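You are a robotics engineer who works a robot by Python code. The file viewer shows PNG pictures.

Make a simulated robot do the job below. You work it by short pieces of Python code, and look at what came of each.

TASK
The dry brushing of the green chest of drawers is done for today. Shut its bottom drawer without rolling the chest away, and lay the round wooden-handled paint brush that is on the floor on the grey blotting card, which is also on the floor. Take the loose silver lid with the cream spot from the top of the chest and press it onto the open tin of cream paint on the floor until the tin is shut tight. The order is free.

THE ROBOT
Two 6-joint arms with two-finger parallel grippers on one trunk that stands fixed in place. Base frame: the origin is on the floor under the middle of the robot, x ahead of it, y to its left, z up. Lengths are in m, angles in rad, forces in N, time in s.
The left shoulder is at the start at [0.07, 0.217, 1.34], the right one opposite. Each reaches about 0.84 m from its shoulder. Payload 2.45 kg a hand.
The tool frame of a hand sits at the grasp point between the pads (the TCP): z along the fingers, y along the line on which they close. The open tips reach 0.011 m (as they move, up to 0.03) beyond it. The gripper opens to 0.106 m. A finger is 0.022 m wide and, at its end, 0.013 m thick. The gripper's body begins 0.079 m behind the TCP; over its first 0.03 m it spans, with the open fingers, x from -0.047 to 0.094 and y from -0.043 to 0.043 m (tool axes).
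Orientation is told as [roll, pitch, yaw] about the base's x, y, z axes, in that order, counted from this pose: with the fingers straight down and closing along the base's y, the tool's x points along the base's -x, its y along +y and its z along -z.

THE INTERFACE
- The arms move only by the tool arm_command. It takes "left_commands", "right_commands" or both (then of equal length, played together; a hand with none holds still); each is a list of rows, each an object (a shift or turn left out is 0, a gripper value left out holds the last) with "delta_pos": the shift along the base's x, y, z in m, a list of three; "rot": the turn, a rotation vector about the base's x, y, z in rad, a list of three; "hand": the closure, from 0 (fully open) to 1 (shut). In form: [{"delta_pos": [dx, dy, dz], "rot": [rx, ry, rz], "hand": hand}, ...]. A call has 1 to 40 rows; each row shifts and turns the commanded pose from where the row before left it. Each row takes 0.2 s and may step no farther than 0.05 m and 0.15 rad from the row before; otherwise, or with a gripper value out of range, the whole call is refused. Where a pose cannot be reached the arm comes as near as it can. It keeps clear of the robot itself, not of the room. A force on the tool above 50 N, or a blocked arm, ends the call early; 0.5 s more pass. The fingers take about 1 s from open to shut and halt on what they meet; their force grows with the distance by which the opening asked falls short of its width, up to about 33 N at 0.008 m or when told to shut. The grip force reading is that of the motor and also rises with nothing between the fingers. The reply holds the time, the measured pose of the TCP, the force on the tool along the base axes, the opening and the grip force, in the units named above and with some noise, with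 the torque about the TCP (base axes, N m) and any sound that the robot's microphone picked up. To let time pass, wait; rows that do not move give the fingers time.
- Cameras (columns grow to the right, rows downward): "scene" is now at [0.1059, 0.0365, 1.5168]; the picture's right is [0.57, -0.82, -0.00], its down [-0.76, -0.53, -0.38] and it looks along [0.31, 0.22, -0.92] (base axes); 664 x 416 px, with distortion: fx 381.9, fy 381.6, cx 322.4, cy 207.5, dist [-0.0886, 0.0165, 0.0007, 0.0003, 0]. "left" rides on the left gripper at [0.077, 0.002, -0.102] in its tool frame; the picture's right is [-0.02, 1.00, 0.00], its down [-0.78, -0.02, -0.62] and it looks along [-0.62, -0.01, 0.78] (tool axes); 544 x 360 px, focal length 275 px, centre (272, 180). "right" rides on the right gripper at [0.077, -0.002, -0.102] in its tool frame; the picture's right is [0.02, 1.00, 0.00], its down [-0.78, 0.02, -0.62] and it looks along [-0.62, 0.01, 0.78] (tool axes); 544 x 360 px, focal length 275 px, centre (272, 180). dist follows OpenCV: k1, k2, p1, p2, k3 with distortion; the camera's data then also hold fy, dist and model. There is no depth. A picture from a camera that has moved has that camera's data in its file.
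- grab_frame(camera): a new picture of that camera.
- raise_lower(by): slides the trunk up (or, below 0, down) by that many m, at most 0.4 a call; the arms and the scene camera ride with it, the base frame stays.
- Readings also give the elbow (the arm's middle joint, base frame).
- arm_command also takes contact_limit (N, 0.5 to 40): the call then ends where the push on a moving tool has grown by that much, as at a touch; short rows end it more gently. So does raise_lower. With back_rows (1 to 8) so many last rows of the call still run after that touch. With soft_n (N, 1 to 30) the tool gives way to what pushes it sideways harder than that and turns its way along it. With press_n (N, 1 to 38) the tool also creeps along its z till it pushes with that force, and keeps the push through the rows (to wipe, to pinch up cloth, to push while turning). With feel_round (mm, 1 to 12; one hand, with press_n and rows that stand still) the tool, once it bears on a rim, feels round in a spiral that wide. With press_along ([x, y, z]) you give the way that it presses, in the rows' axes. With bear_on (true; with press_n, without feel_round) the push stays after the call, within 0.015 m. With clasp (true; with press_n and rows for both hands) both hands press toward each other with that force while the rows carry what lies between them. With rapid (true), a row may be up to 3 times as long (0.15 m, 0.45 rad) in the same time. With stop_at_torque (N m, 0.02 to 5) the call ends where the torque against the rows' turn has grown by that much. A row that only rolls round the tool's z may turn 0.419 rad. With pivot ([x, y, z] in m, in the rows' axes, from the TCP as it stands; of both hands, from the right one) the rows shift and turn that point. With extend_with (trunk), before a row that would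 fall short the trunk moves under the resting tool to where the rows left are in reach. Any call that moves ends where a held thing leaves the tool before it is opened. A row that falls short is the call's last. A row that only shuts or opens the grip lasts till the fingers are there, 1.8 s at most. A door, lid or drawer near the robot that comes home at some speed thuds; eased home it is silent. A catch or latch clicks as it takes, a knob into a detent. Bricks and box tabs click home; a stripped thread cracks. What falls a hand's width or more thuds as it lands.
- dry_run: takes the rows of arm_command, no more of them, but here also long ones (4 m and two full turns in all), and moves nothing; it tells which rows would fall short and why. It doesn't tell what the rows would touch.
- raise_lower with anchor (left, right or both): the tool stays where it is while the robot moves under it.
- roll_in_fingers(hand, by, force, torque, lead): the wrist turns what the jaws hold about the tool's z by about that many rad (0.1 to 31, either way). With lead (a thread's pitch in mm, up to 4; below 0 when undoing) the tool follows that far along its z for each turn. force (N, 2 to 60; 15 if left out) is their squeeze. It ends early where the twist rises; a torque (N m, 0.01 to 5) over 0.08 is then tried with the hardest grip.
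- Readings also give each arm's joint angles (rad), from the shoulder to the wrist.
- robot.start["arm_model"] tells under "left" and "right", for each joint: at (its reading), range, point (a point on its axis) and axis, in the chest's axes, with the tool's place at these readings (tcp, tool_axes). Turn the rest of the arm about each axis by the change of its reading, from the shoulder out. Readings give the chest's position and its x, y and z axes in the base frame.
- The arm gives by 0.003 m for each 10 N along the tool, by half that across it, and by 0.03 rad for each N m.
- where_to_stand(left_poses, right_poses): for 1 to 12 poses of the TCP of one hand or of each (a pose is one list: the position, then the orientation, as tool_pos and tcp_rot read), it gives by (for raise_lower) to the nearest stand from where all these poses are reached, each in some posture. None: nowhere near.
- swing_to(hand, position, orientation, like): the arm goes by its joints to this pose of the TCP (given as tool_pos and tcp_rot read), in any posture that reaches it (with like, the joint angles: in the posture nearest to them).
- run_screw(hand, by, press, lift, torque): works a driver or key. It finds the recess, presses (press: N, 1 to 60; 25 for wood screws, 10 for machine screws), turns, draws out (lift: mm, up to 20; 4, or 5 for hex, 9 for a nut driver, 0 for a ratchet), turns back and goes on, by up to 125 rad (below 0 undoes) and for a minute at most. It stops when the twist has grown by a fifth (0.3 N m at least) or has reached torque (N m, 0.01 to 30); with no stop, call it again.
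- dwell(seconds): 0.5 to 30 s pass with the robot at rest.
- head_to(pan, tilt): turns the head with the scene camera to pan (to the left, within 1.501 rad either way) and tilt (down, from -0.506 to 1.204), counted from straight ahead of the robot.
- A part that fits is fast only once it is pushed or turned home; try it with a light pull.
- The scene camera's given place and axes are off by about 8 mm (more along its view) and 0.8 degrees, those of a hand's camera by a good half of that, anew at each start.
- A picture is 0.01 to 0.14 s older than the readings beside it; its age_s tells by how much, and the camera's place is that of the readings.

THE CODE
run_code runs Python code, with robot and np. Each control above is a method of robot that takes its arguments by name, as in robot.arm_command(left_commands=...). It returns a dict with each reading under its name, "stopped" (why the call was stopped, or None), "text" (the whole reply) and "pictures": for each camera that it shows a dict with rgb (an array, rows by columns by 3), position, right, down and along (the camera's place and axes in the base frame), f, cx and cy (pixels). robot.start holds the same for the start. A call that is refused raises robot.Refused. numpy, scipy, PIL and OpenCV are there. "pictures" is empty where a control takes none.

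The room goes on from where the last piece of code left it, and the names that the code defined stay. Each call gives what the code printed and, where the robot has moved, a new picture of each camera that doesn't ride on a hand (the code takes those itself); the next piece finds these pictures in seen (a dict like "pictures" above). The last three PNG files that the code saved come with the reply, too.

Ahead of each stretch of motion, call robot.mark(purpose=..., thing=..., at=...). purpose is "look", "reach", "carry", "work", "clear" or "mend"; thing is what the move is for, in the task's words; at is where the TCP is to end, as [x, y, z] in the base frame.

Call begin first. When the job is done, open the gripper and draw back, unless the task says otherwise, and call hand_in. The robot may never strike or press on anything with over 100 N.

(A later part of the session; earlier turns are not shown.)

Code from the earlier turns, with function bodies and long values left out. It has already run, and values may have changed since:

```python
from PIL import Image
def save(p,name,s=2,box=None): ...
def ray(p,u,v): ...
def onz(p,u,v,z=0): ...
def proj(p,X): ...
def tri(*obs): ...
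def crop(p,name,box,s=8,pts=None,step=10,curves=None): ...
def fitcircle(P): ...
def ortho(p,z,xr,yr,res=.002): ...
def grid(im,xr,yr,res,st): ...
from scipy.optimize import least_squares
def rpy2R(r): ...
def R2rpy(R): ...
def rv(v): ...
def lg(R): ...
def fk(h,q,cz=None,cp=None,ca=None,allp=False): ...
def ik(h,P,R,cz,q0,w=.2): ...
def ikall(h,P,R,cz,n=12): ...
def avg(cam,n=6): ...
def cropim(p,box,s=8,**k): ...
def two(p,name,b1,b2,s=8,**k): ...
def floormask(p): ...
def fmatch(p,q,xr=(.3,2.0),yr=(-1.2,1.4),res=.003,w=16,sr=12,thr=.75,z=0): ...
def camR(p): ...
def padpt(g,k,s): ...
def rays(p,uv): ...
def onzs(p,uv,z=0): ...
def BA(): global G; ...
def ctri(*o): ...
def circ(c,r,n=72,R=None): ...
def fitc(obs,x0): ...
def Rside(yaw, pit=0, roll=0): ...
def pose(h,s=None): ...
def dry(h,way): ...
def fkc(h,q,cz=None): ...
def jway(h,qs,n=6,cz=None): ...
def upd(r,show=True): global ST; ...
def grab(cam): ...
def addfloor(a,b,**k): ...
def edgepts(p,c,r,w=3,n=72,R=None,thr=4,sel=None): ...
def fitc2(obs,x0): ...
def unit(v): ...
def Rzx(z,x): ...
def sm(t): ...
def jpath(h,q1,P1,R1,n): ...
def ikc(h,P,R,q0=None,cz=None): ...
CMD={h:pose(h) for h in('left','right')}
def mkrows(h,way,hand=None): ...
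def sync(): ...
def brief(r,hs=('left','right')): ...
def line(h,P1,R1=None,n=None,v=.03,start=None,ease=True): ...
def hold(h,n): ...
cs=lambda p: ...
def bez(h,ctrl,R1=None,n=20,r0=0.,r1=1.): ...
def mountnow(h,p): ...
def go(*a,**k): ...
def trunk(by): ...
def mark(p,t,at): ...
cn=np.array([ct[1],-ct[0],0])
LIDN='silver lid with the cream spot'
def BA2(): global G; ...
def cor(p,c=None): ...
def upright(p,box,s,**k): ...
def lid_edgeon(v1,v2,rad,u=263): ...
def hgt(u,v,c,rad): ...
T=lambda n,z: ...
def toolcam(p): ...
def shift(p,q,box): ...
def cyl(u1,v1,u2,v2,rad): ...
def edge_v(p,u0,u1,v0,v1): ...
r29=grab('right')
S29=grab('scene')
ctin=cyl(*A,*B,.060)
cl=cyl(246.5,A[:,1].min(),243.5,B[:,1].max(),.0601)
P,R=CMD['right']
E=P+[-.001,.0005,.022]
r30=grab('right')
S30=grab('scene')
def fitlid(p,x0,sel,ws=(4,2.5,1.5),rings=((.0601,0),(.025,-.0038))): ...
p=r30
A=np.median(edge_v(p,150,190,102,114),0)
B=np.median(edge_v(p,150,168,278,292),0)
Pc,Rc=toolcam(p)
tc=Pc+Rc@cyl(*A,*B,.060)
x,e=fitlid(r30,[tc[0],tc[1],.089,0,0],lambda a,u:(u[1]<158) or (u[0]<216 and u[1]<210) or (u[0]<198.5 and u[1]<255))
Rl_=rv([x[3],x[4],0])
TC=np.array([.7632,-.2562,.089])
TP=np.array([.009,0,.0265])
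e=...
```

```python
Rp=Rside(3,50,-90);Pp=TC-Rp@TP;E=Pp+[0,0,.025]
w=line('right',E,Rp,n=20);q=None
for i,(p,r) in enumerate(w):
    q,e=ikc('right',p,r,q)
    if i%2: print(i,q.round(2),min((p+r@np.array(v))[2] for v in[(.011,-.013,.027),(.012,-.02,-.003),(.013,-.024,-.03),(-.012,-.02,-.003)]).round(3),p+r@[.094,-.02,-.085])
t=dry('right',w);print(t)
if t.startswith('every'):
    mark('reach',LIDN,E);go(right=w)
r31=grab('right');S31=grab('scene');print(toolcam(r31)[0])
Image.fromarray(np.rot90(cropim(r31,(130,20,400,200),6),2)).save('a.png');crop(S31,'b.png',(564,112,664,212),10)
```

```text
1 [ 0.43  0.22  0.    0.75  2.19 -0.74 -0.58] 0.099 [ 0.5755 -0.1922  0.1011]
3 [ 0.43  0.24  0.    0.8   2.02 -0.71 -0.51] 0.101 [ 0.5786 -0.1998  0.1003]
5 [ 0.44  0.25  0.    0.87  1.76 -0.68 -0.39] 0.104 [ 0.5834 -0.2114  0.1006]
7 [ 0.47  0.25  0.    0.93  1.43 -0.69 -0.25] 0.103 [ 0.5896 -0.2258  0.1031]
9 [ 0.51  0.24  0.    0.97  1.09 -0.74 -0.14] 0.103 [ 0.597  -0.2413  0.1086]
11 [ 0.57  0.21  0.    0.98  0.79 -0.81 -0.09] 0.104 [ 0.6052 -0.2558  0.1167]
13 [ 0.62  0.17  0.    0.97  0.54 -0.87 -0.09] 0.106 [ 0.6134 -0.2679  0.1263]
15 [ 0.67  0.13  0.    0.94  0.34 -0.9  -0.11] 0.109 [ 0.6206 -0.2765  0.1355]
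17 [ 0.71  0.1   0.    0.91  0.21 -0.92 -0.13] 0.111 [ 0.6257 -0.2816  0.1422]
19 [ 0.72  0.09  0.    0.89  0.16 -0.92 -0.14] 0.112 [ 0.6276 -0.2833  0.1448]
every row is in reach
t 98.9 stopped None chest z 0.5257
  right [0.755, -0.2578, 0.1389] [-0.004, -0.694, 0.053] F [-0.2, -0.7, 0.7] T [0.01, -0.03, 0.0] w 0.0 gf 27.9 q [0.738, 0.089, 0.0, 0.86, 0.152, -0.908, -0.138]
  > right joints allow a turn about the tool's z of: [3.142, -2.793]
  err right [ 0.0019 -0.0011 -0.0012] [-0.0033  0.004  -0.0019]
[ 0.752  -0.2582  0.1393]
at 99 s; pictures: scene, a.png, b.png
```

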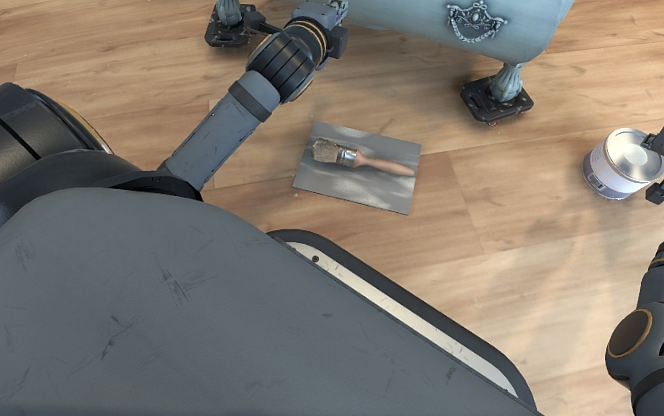

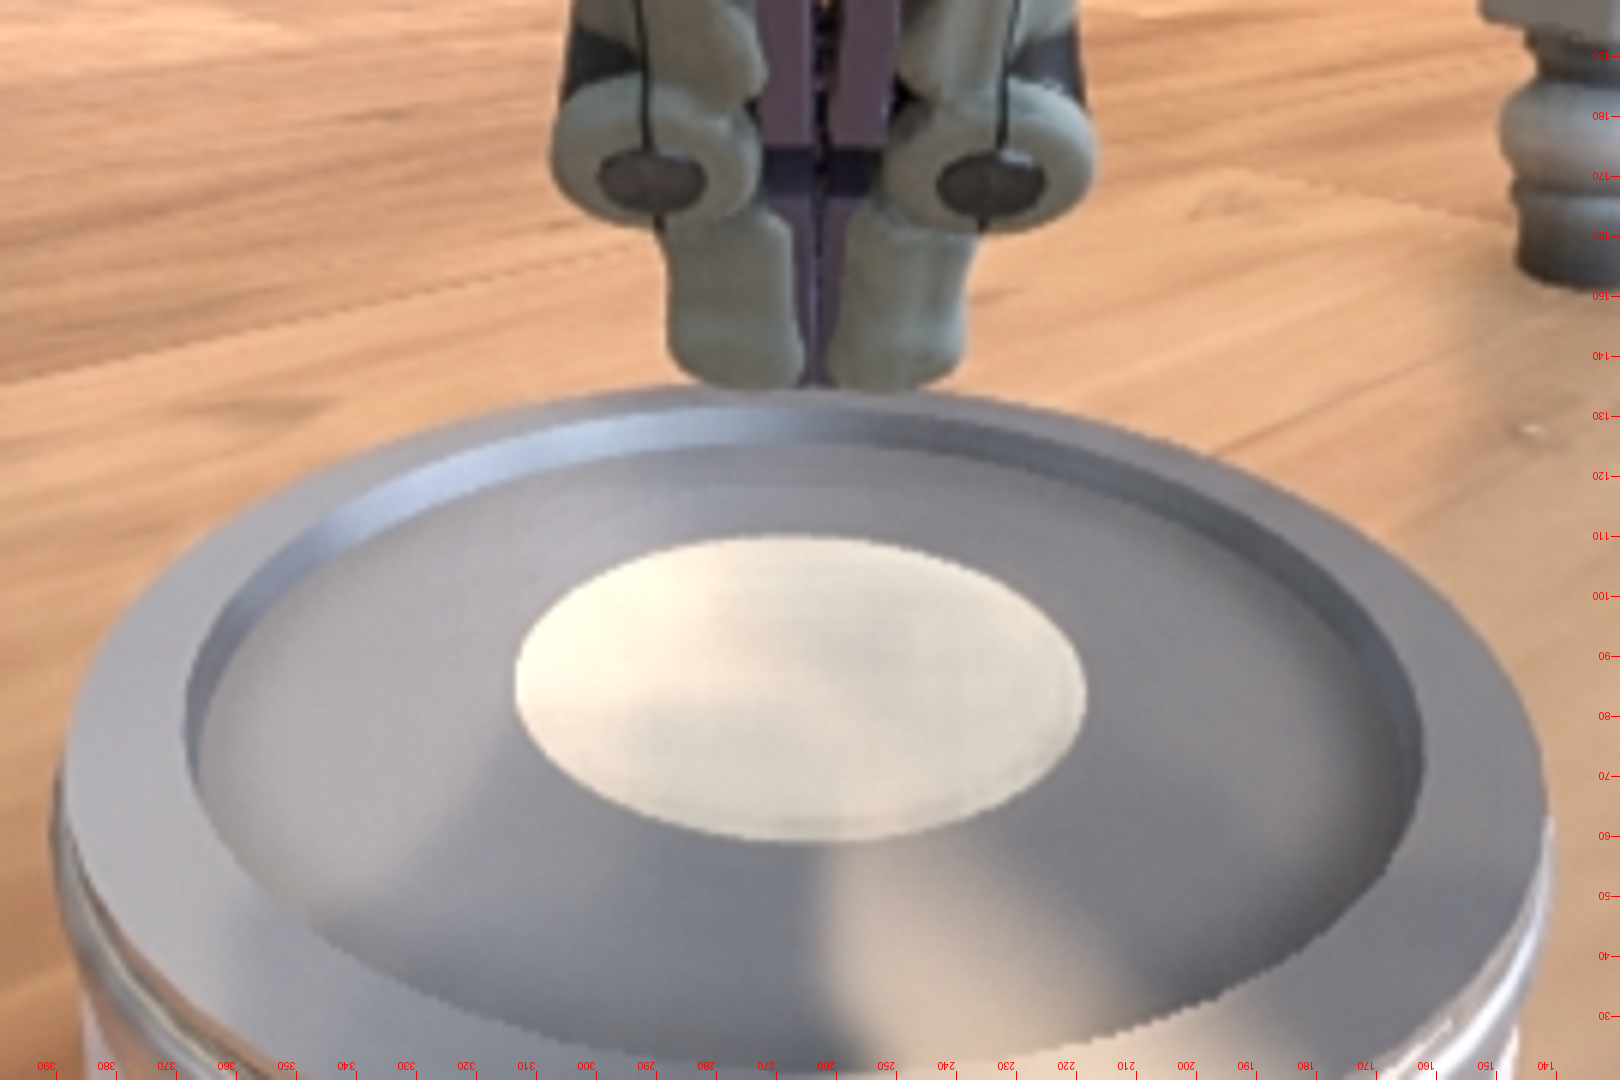

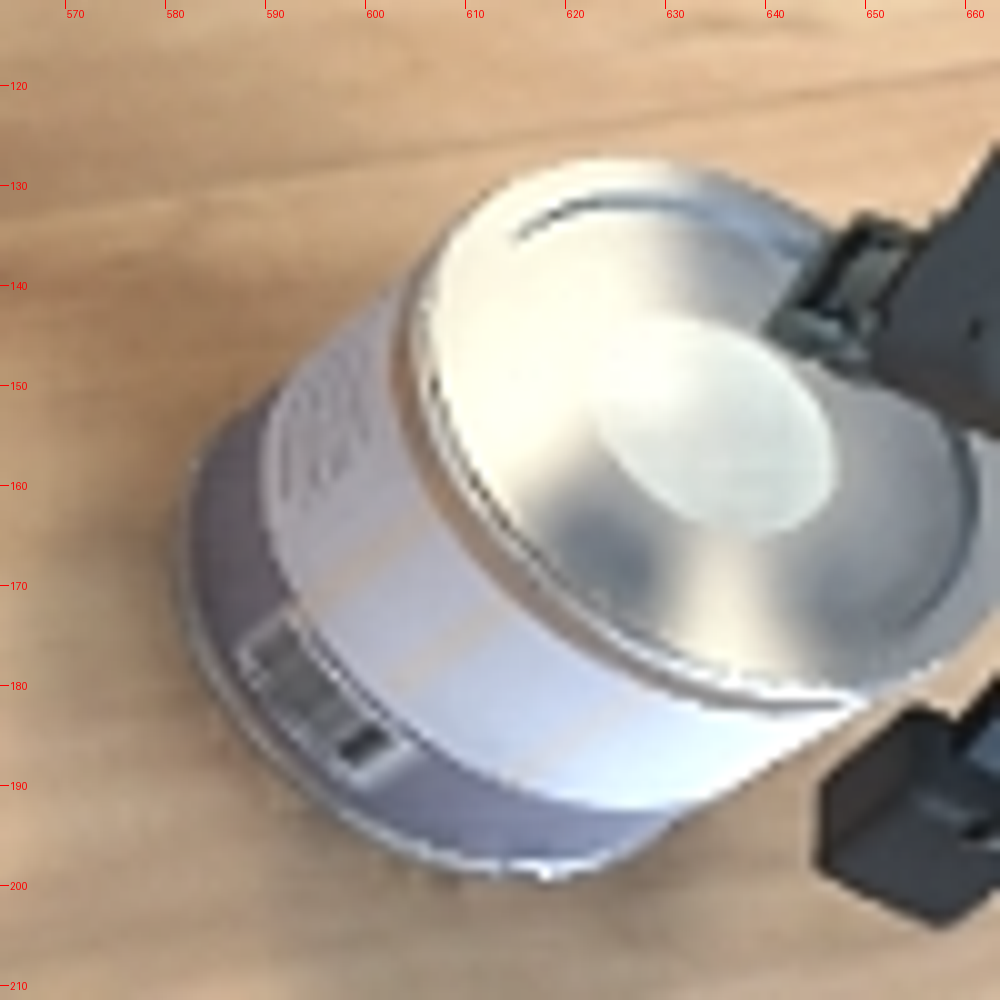

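```python
RG=((.0601,0),(.0513,0),(.025,-.0038))
def showlid(p,x,box,s=5):
    Rl=rv([x[3],x[4],0]);return np.rot90(cropim(p,box,s,curves=[proj(cor(p),circ(x[:3]+Rl@[0,0,dz],r,R=Rl)) for r,dz in RG]),2)
x31,e=fitlid(r31,[.7632,-.256,.089,0,0],lambda a,u:u[1]>50 and not(235<u[0]<290 and u[1]>128),ws=(5,3,2,1.5),rings=RG);print(x31,e)
Image.fromarray(showlid(r31,x31,(120,0,410,170))).save('a.png')
P,R=CMD['right'];Pc,Rc=toolcam(r31);d=x31[:3]-(Pc+Rc@TP);print('to go',d)
if np.hypot(x31[3],x31[4])<.05:
    E=P+d+[0,0,-.005];M=P+d+[0,0,.005]
    mark('work',LIDN,P+d);go(right=line('right',M,n=5)+line('right',E,n=7,ease=False,start=(M,R)),contact_limit=3)
r32=grab('right');S32=grab('scene');print(toolcam(r32)[0])
Image.fromarray(np.rot90(cropim(r32,(120,10,410,180),6),2)).save('b.png')
```

```text
[ 0.7632 -0.2568  0.0889  0.0017 -0.0024] 0.199169546239863
to go [ 0.0012  0.001  -0.0242]
t 101.5 stopped stopped in row 11 (right hand): the force on the tool changed by as much as was asked; the commanded pose now lies on the row's line, as far along as the tool got chest z 0.5257
  right [0.7541, -0.2548, 0.1188] [-0.004, -0.694, 0.053] F [-1.4, -0.7, 0.3] T [0.03, 0.01, -0.03] w 0.0 gf 27.1 q [0.757, 0.082, 0.0, 0.761, 0.154, -0.827, -0.148]
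  > right joints allow a turn about the tool's z of: [3.142, -2.793]
  > stopped in row 11 (right hand): the force on the tool changed by as much as was asked; the commanded pose now lies on the row's line, as far along as the tool got
  err right [-0.0008  0.0013  0.0083] [-0.0021  0.0026 -0.0013]
[ 0.7544 -0.2558  0.1164]
at 102 s; pictures: scene, a.png, b.png
```

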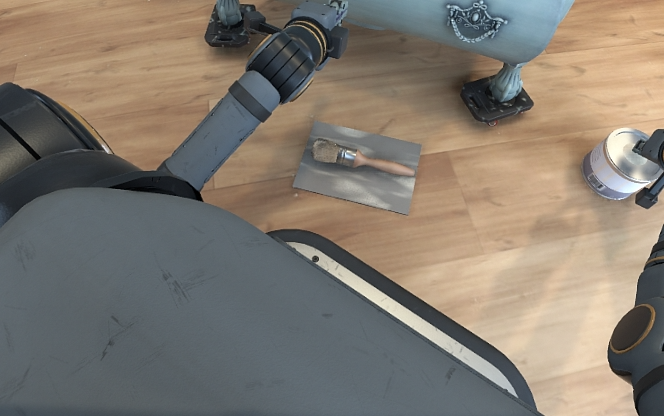

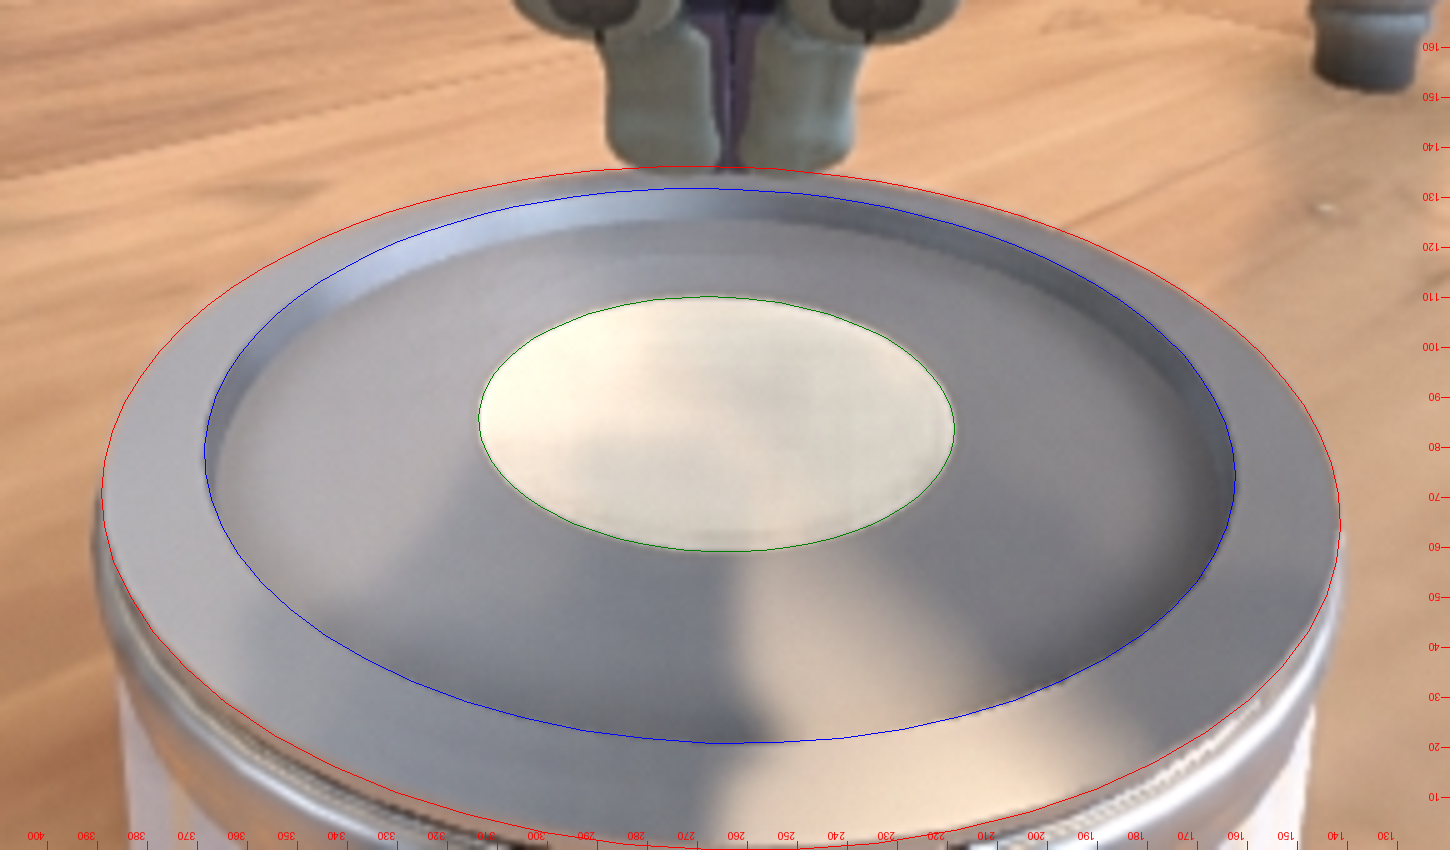

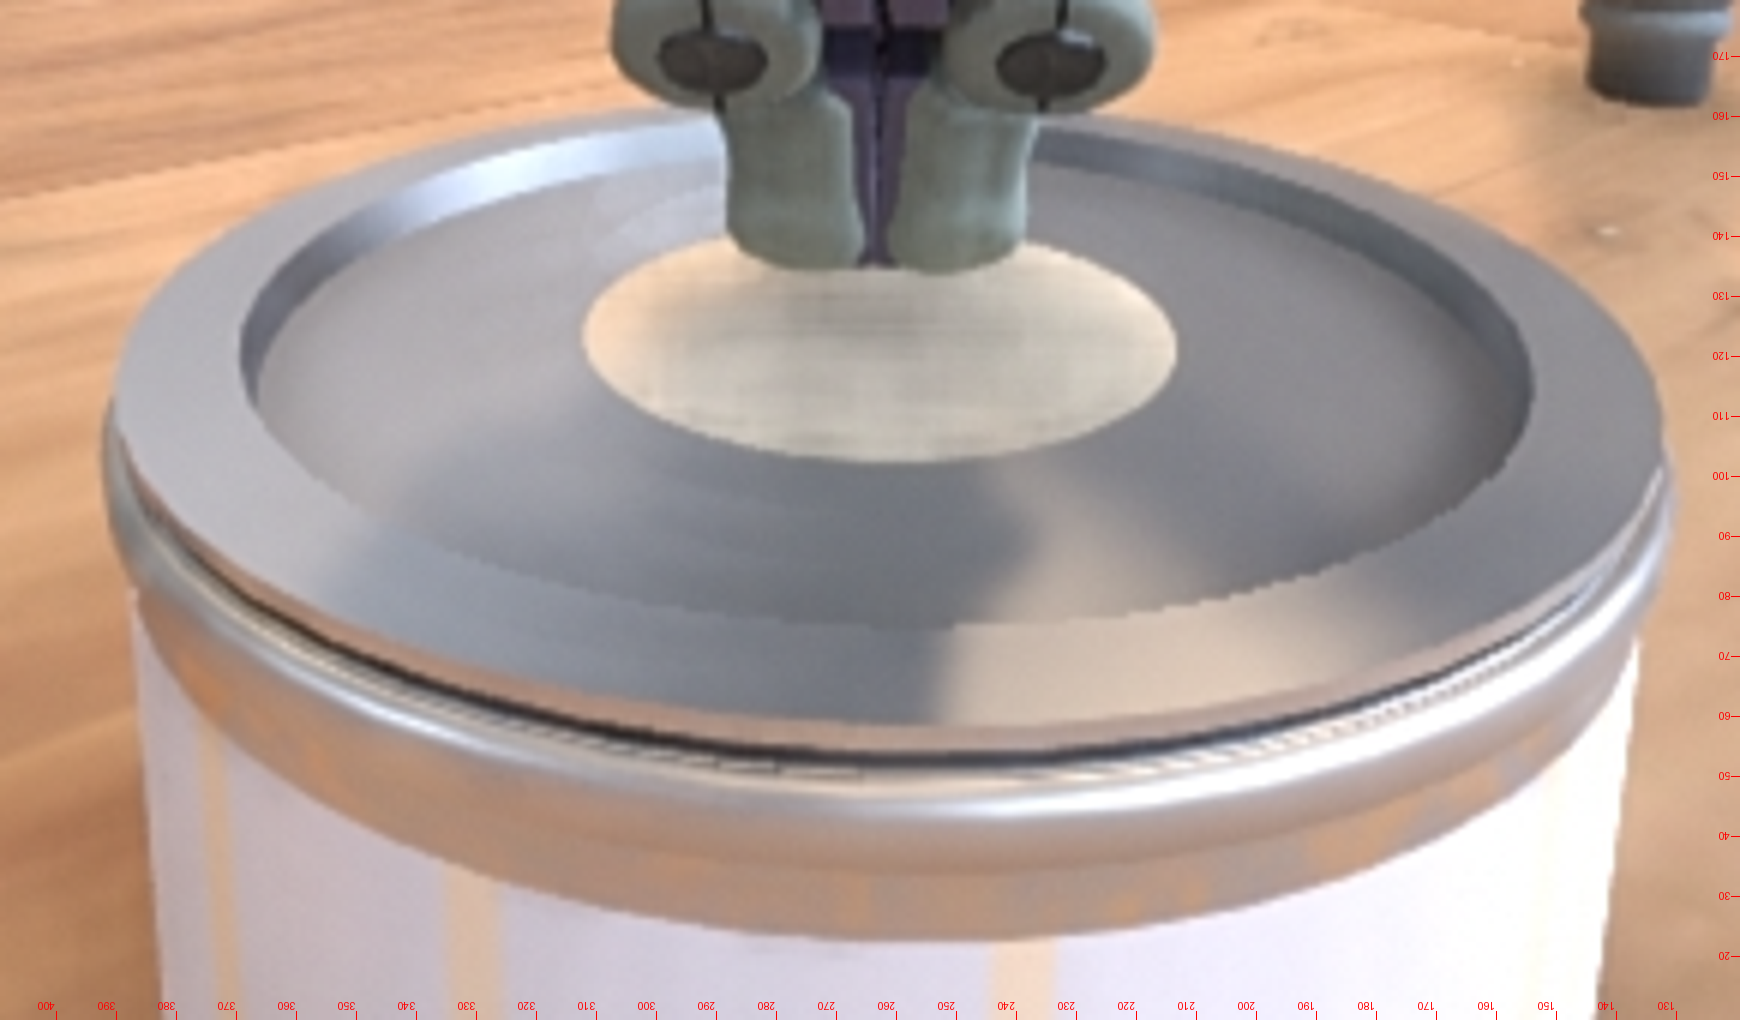

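```python
P,R=CMD['right'];mark('work',LIDN,P-[0,0,.003])
go(right=line('right',P+[.0015,0,0],n=8,ease=False),press_n=32,press_along=[0,0,-1])
r33=grab('right');S33=grab('scene');print(toolcam(r33)[0])
Image.fromarray(np.rot90(cropim(r33,(120,10,410,180),6),2)).save('b.png');crop(S33,'c.png',(564,112,664,212),10)
```

```text
t 103.2 stopped None chest z 0.5267
  right [0.7573, -0.2555, 0.1148] [-0.007, -0.71, 0.052] F [-15.8, 0.6, 32.2] T [0.03, 0.15, 0.01] w 0.0 gf 27.2 q [0.78, 0.082, 0.0, 0.698, 0.164, -0.777, -0.162]
  > right joints allow a turn about the tool's z of: [3.142, -2.793]
  > heard: snap
  err right [ 0.0017 -0.0007 -0.004 ] [-0.0014 -0.0161 -0.0029]
[ 0.7566 -0.2566  0.1141]
at 103 s; pictures: scene, b.png, c.png
```

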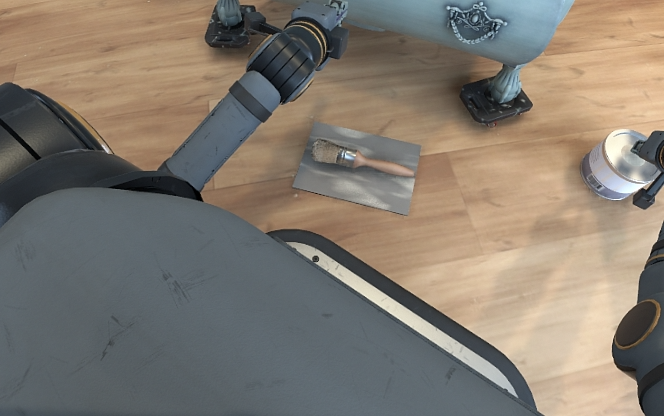

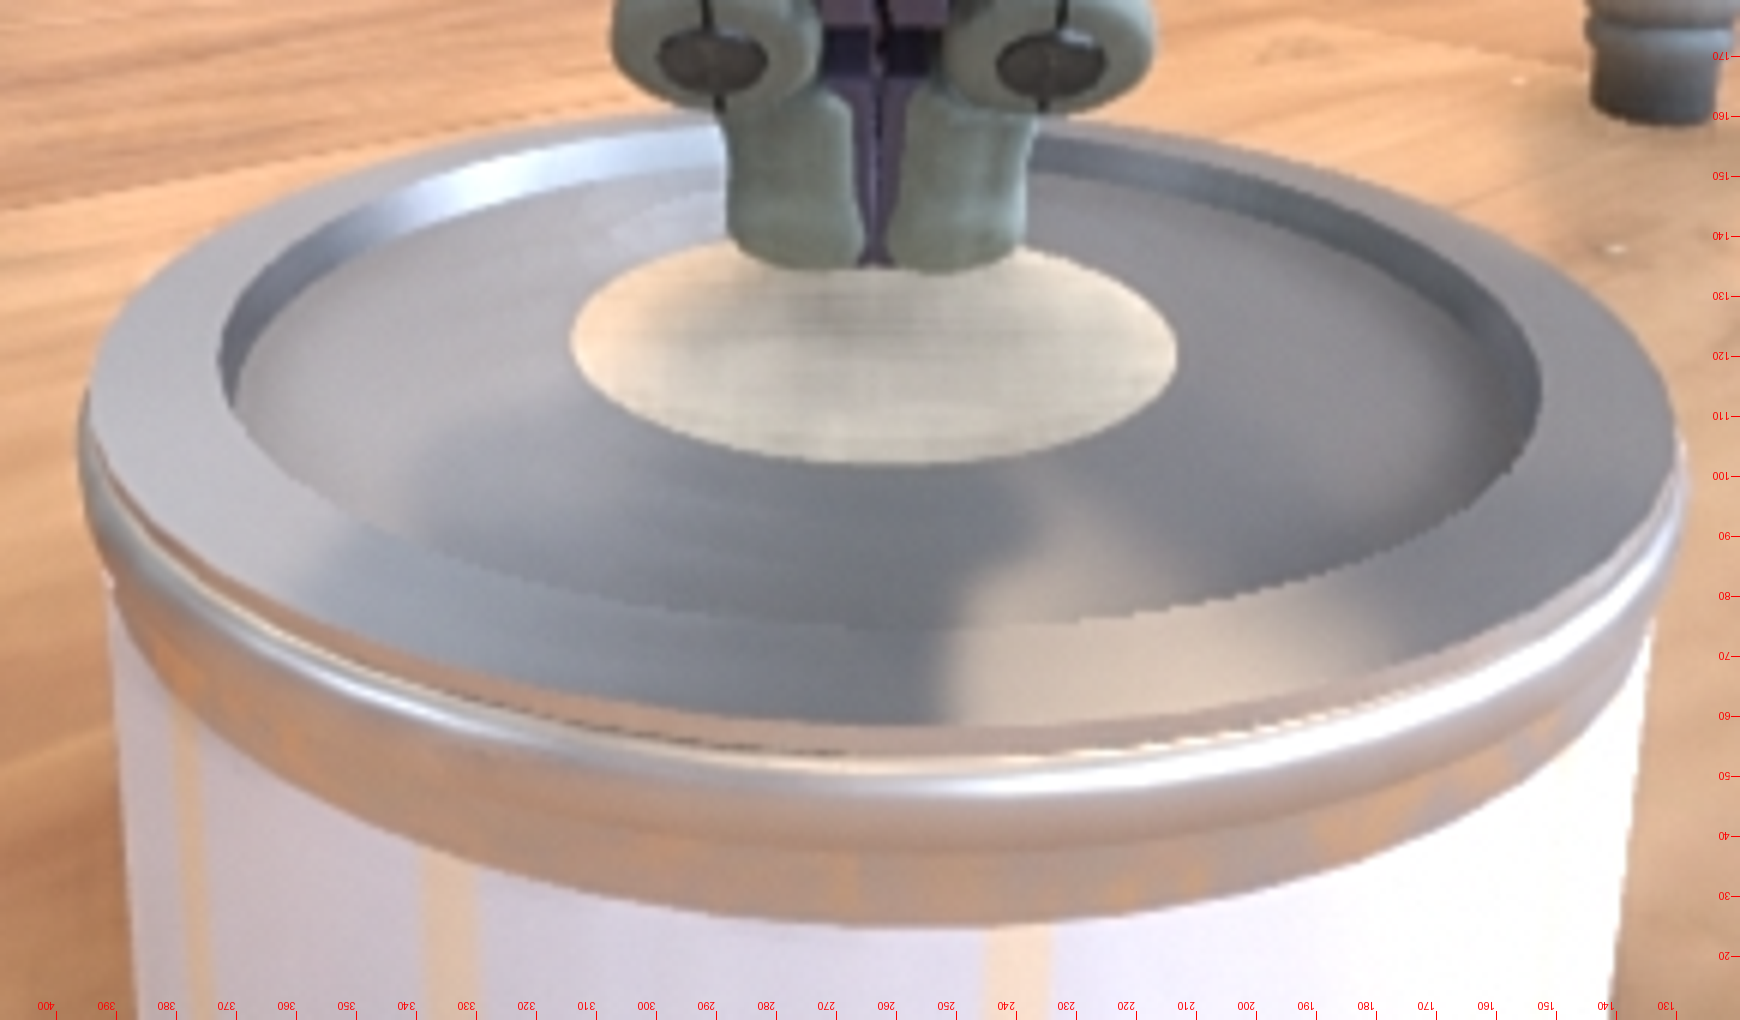

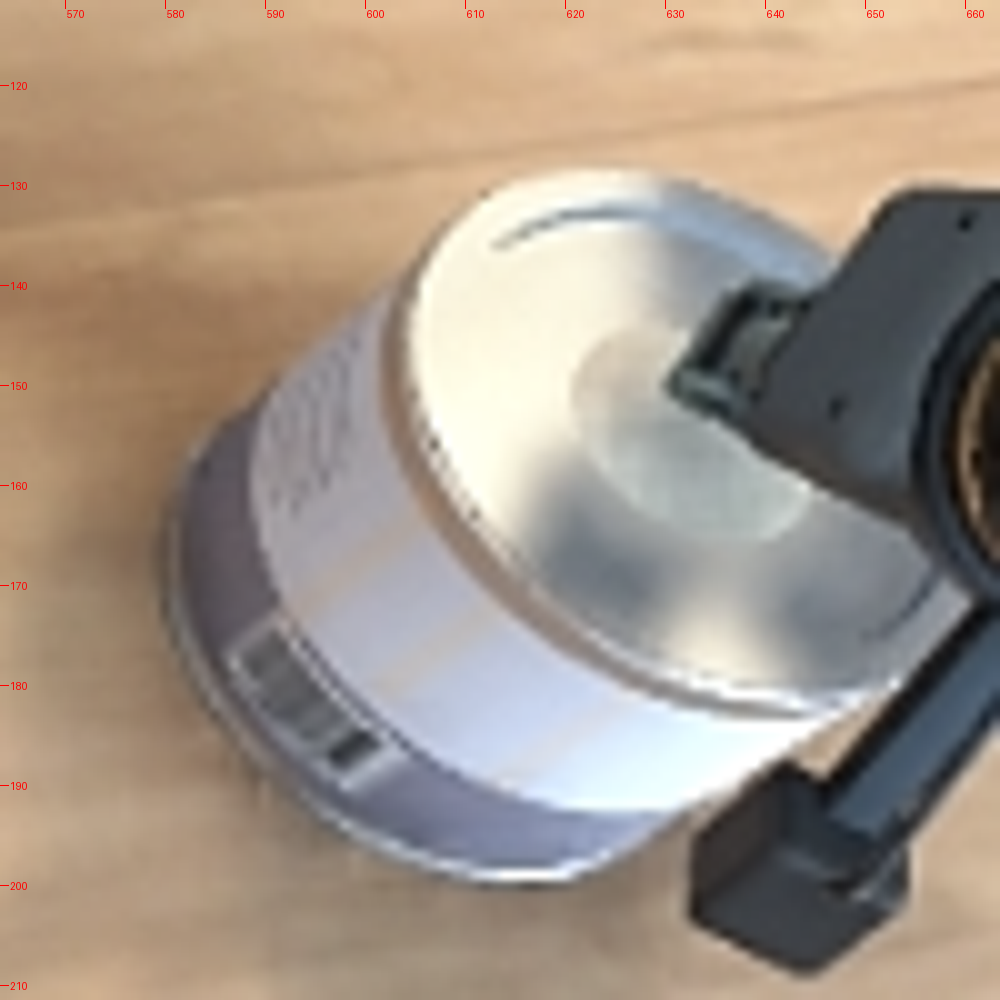

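```python
P,R=CMD['right'];E=P+[-.012,0,.016];mark('clear',LIDN,E)
go(right=bez('right',[P+[-.004,0,.011],E],n=5))
r34=grab('right');S34=grab('scene');l34=grab('left');print(toolcam(r34)[0])
x34,e=fitlid(r34,[.7632,-.256,.087,0,0],lambda a,u:u[1]>80 and not(225<u[0]<300 and u[1]>128),ws=(5,3,2,1.5),rings=RG);print(x34,e)
Image.fromarray(np.rot90(cropim(r34,(120,10,410,180),6),2)).save('a.png');save(l34,'b.png')
```

```text
t 104.7 stopped None chest z 0.5255
  right [0.7459, -0.2552, 0.1165] [-0.004, -0.705, 0.053] F [2.5, 0.8, 3.9] T [-0.06, -0.09, 0.02] w 0.0 gf 27.0 q [0.7, 0.087, 0.0, 0.848, 0.159, -0.846, -0.145]
  > right joints allow a turn about the tool's z of: [3.142, -2.793]
  err right [ 0.0006  0.0003 -0.0143] [0.002  0.0051 0.0029]
[ 0.7449 -0.2575  0.1158]
[ 0.7654 -0.2566  0.0868 -0.001   0.0014] 0.20437657676202567
at 105 s; pictures: scene, a.png, b.png
```

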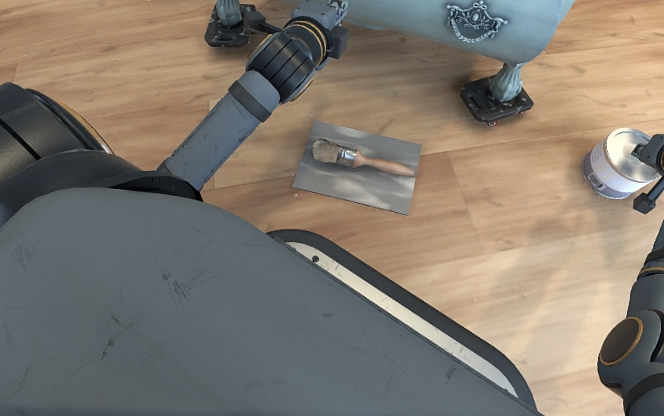

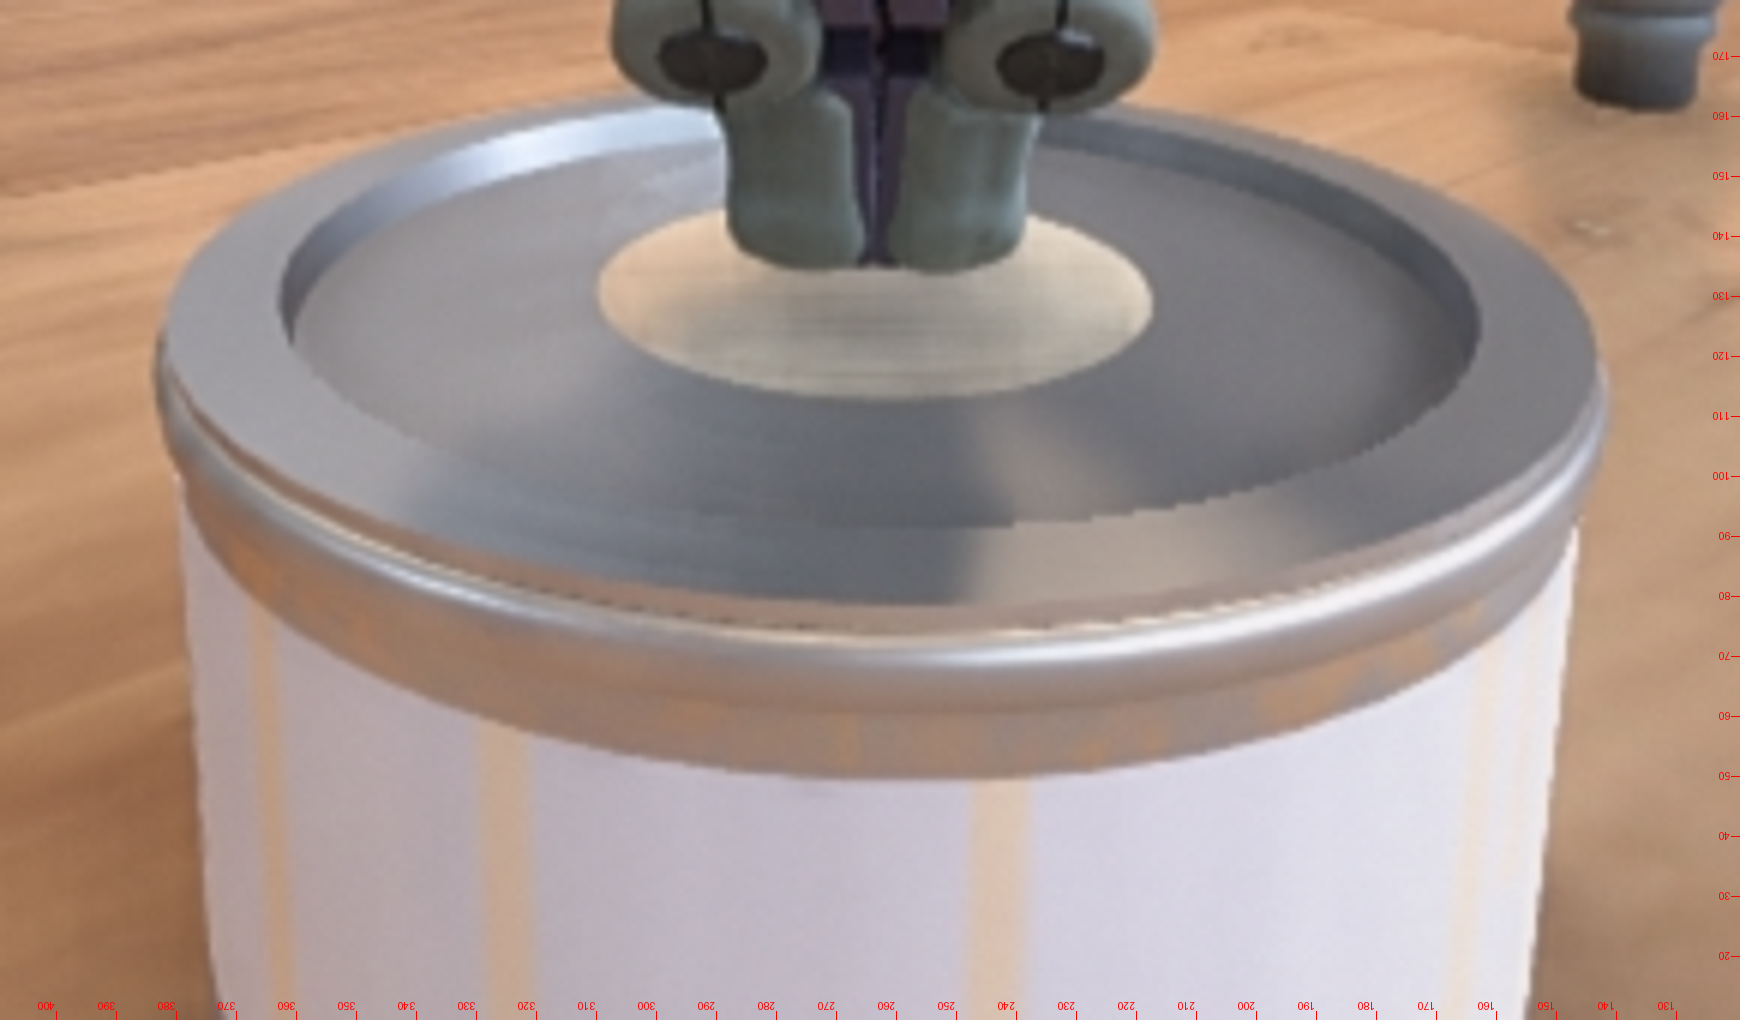

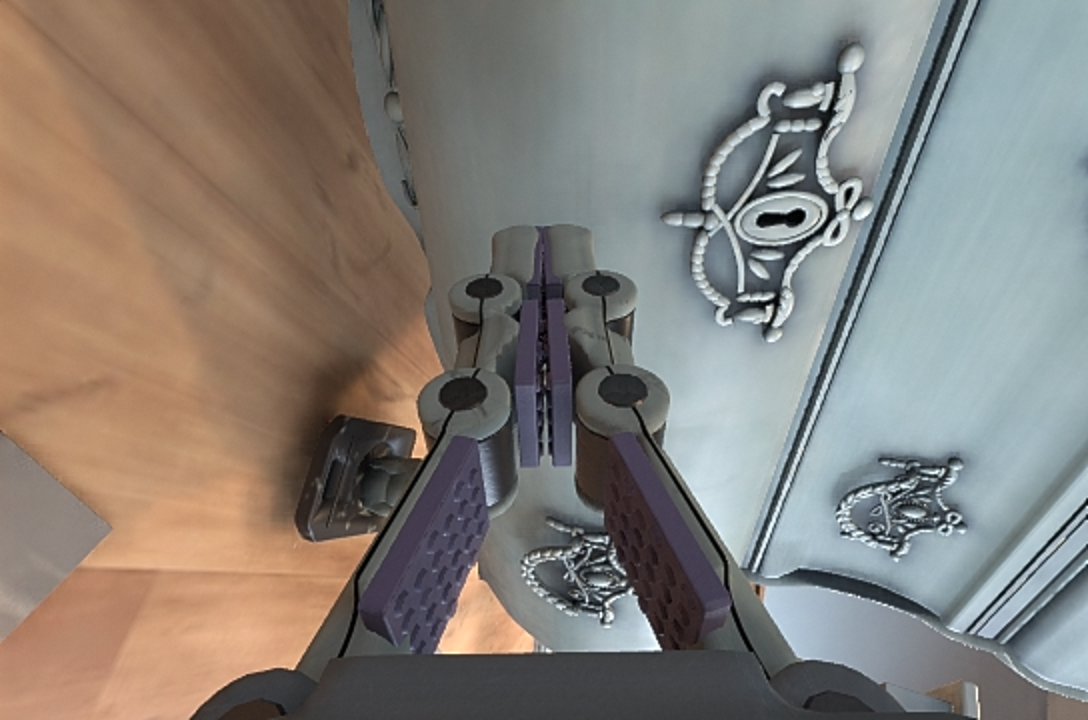

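```python
P,R=CMD['right'];Rv=Rside(62,40,-90);E=np.array([.655,-.17,.30])
w=bez('right',[P+[0,0,.08],E],Rv,n=18,r0=.15);t=dry('right',w);print(t,ikc('right',E,Rv))
if t.startswith('every'):
    mark('clear',LIDN,E);go(right=w,rh=[1]*4+list(np.linspace(.9,0,10))+[0]*4)
DRW='bottom drawer of the green chest of drawers'
mark('look',DRW,CMD['left'][0])
upd(robot.head_to(pan=.3,tilt=.68),False)
r35=grab('right');S35=grab('scene');l35=grab('left')
save(S35,'a.png',2.5);Image.fromarray(np.rot90(cropim(r35,(0,0,544,360),3,step=50),2)).save('b.png')
```

```text
every row is in reach (array([ 0.6809,  0.2593,  0.    ,  1.3537,  0.997 , -1.579 , -0.9467]), np.float64(2.0687983018138044e-09))
t 108.8 stopped None chest z 0.5255
  right [0.6547, -0.1716, 0.2963] [-0.001, -0.86, 1.084] F [-0.2, -0.8, -0.2] T [-0.01, 0.0, 0.02] w 0.1059 gf 0.1 q [0.686, 0.251, 0.0, 1.335, 0.981, -1.578, -0.962]
  > right joints allow a turn about the tool's z of: [3.84, -1.92]
  err right [-0.0003 -0.0016 -0.0037] [-0.0115  0.0054  0.0011]
at 110 s; pictures: scene, a.png, b.png
```

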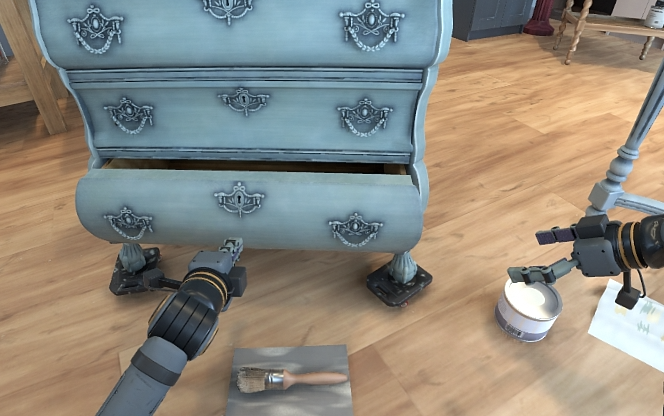

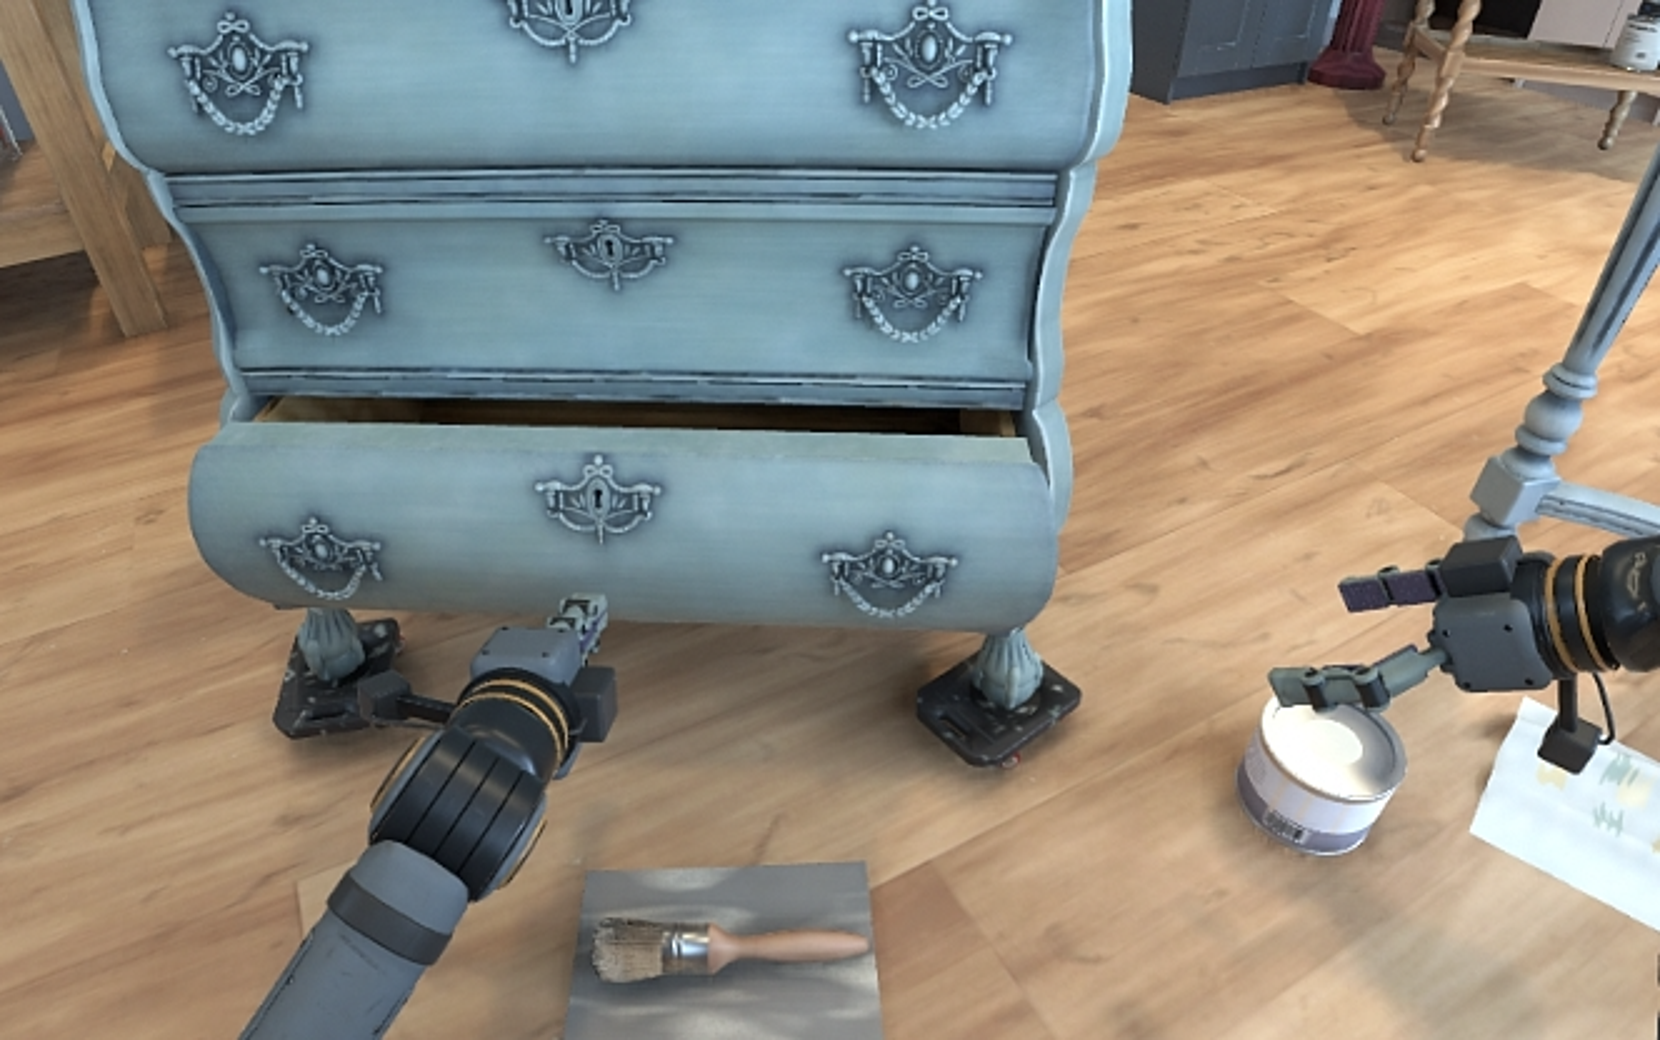

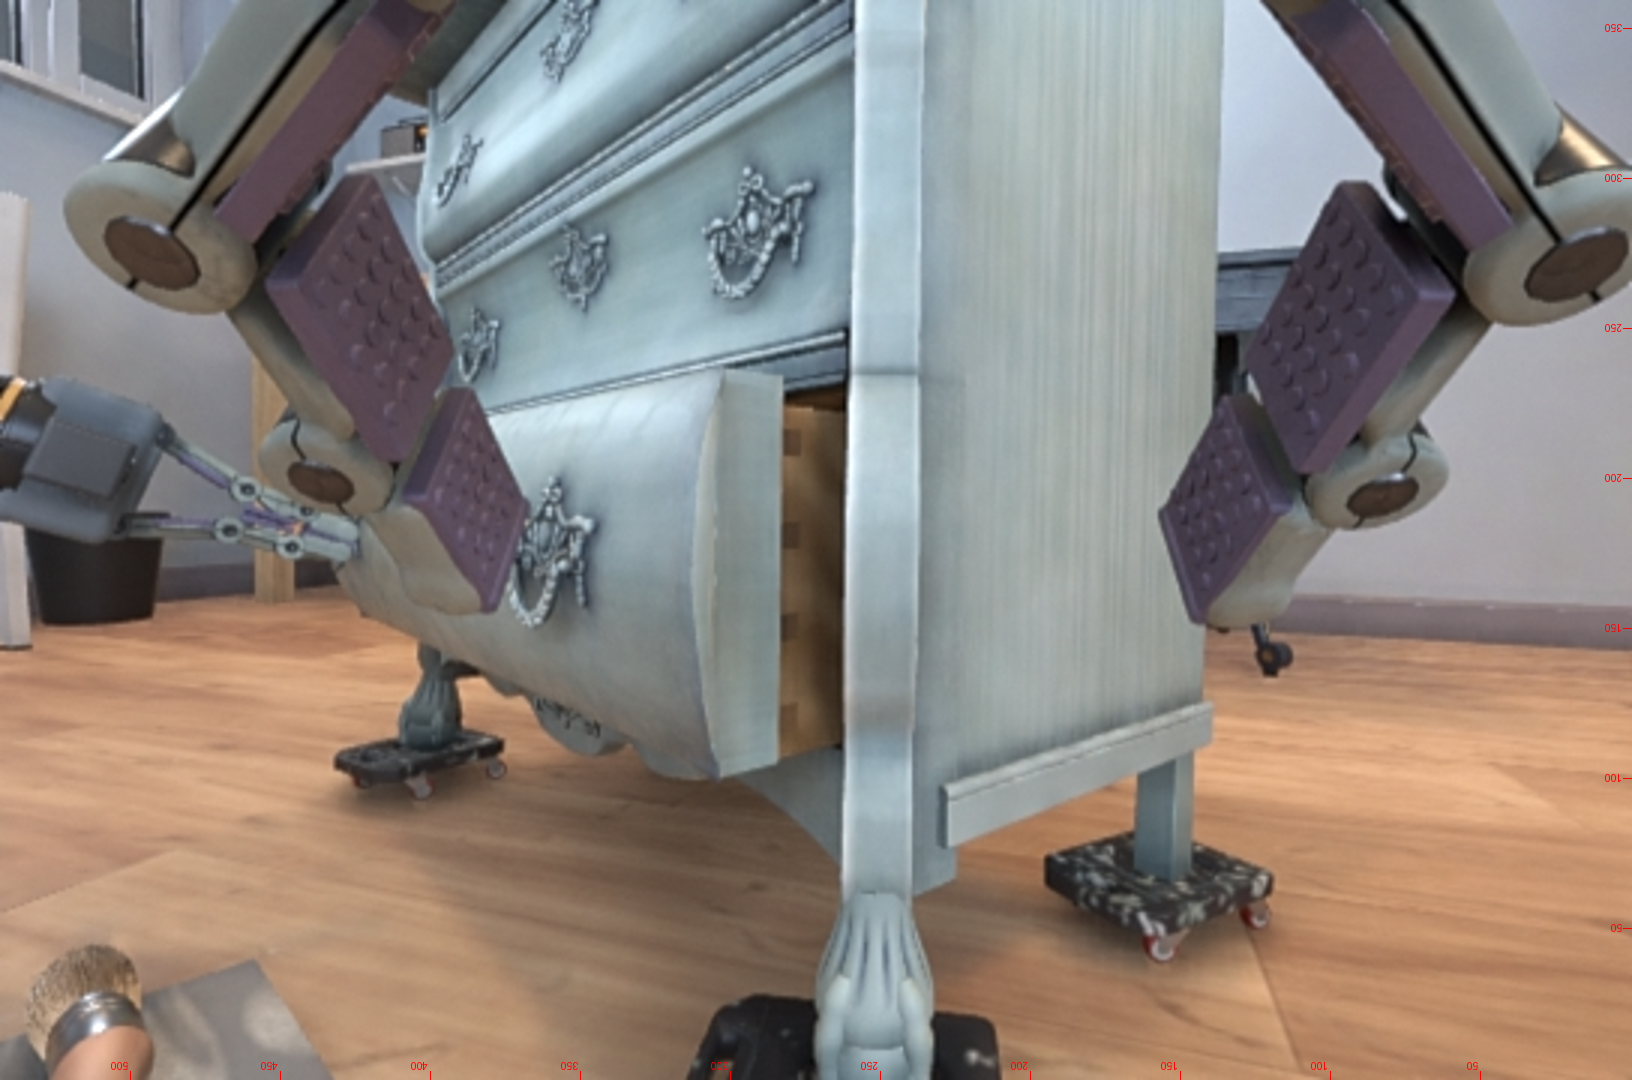

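```python
X,e=ctri((S35,410.5,154),(r35,262.5,249.5));print('rail',X,X@cn,e)
X,e=ctri((S35,412.5,185),(r35,302.5,236.5));print('drawer top front',X,X@cn,e)
P,R=CMD['left'];print(dry('left',[(P+.13*cn,R)]))
tipn=lambda:(pose('left')[0]+pose('left')[1]@[0,0,.028])@cn
def chestmove(S,r): print('S dolly',shift(S35,S,(368,255,432,305))-shift(S35,S,(440,60,600,170)),'S handleL',shift(S35,S,(60,0,130,60))-shift(S35,S,(440,60,600,170)),'r leg',shift(r35,r,(115,35,200,130))-shift(r35,r,(20,20,110,140)))
mark('reach',DRW,P+.04*cn);go(left=line('left',P+.05*cn,n=12,ease=False),contact_limit=3);print('tip n',tipn())
P,R=CMD['left'];mark('work',DRW,P+.075*cn)
go(left=line('left',P+.01*cn,n=6,ease=False),contact_limit=16);print('tip n',tipn())
r36=grab('right');S36=grab('scene');chestmove(S36,r36);print('drawer',shift(S35,S36,(325,210,385,248)))
```

```text
rail [0.7738 0.0516 0.379 ] 0.7626149872119026 [0.0008, 0.0008]
drawer top front [0.711  0.0377 0.3542] 0.6983366965273399 [0.0006, 0.0006]
every row is in reach
t 113.0 stopped stopped in row 12 (left hand): the force on the tool changed by as much as was asked; the commanded pose now lies on the row's line, as far along as the tool got chest z 0.5255
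  left [0.58, 0.3238, 0.2791] [1.221, 0.001, -1.318] F [0.4, 0.4, 0.8] T [0.0, -0.02, -0.04] w 0.0 gf 27.4 q [-0.068, 0.361, 0.0, 2.098, -0.157, -0.885, -1.033]
  > left joints allow a turn about the tool's z of: [1.92, -4.014]
  > stopped in row 12 (left hand): the force on the tool changed by as much as was asked; the commanded pose now lies on the row's line, as far along as the tool got
  err left [-0.0092 -0.003  -0.0009] [ 0.0007  0.0005 -0.    ]
tip n 0.6682857771666376
t 114.6 stopped None chest z 0.5256
  left [0.5868, 0.3265, 0.2788] [1.223, -0.001, -1.322] F [-5.5, -2.4, 1.7] T [0.0, -0.05, -0.01] w 0.0 gf 27.6 q [-0.044, 0.36, 0.0, 2.072, -0.147, -0.878, -1.045]
  > left joints allow a turn about the tool's z of: [1.92, -4.014]
  err left [-0.0029  0.0002 -0.0003] [-0.0014 -0.0024 -0.004 ]
tip n 0.6755611483662046
S dolly [-0.0318 -0.0899] S handleL [0.2454 0.103 ] r leg [-0.2428 -0.0263]
drawer [-0.0379 -2.6143]
at 115 s; pictures: scene
```

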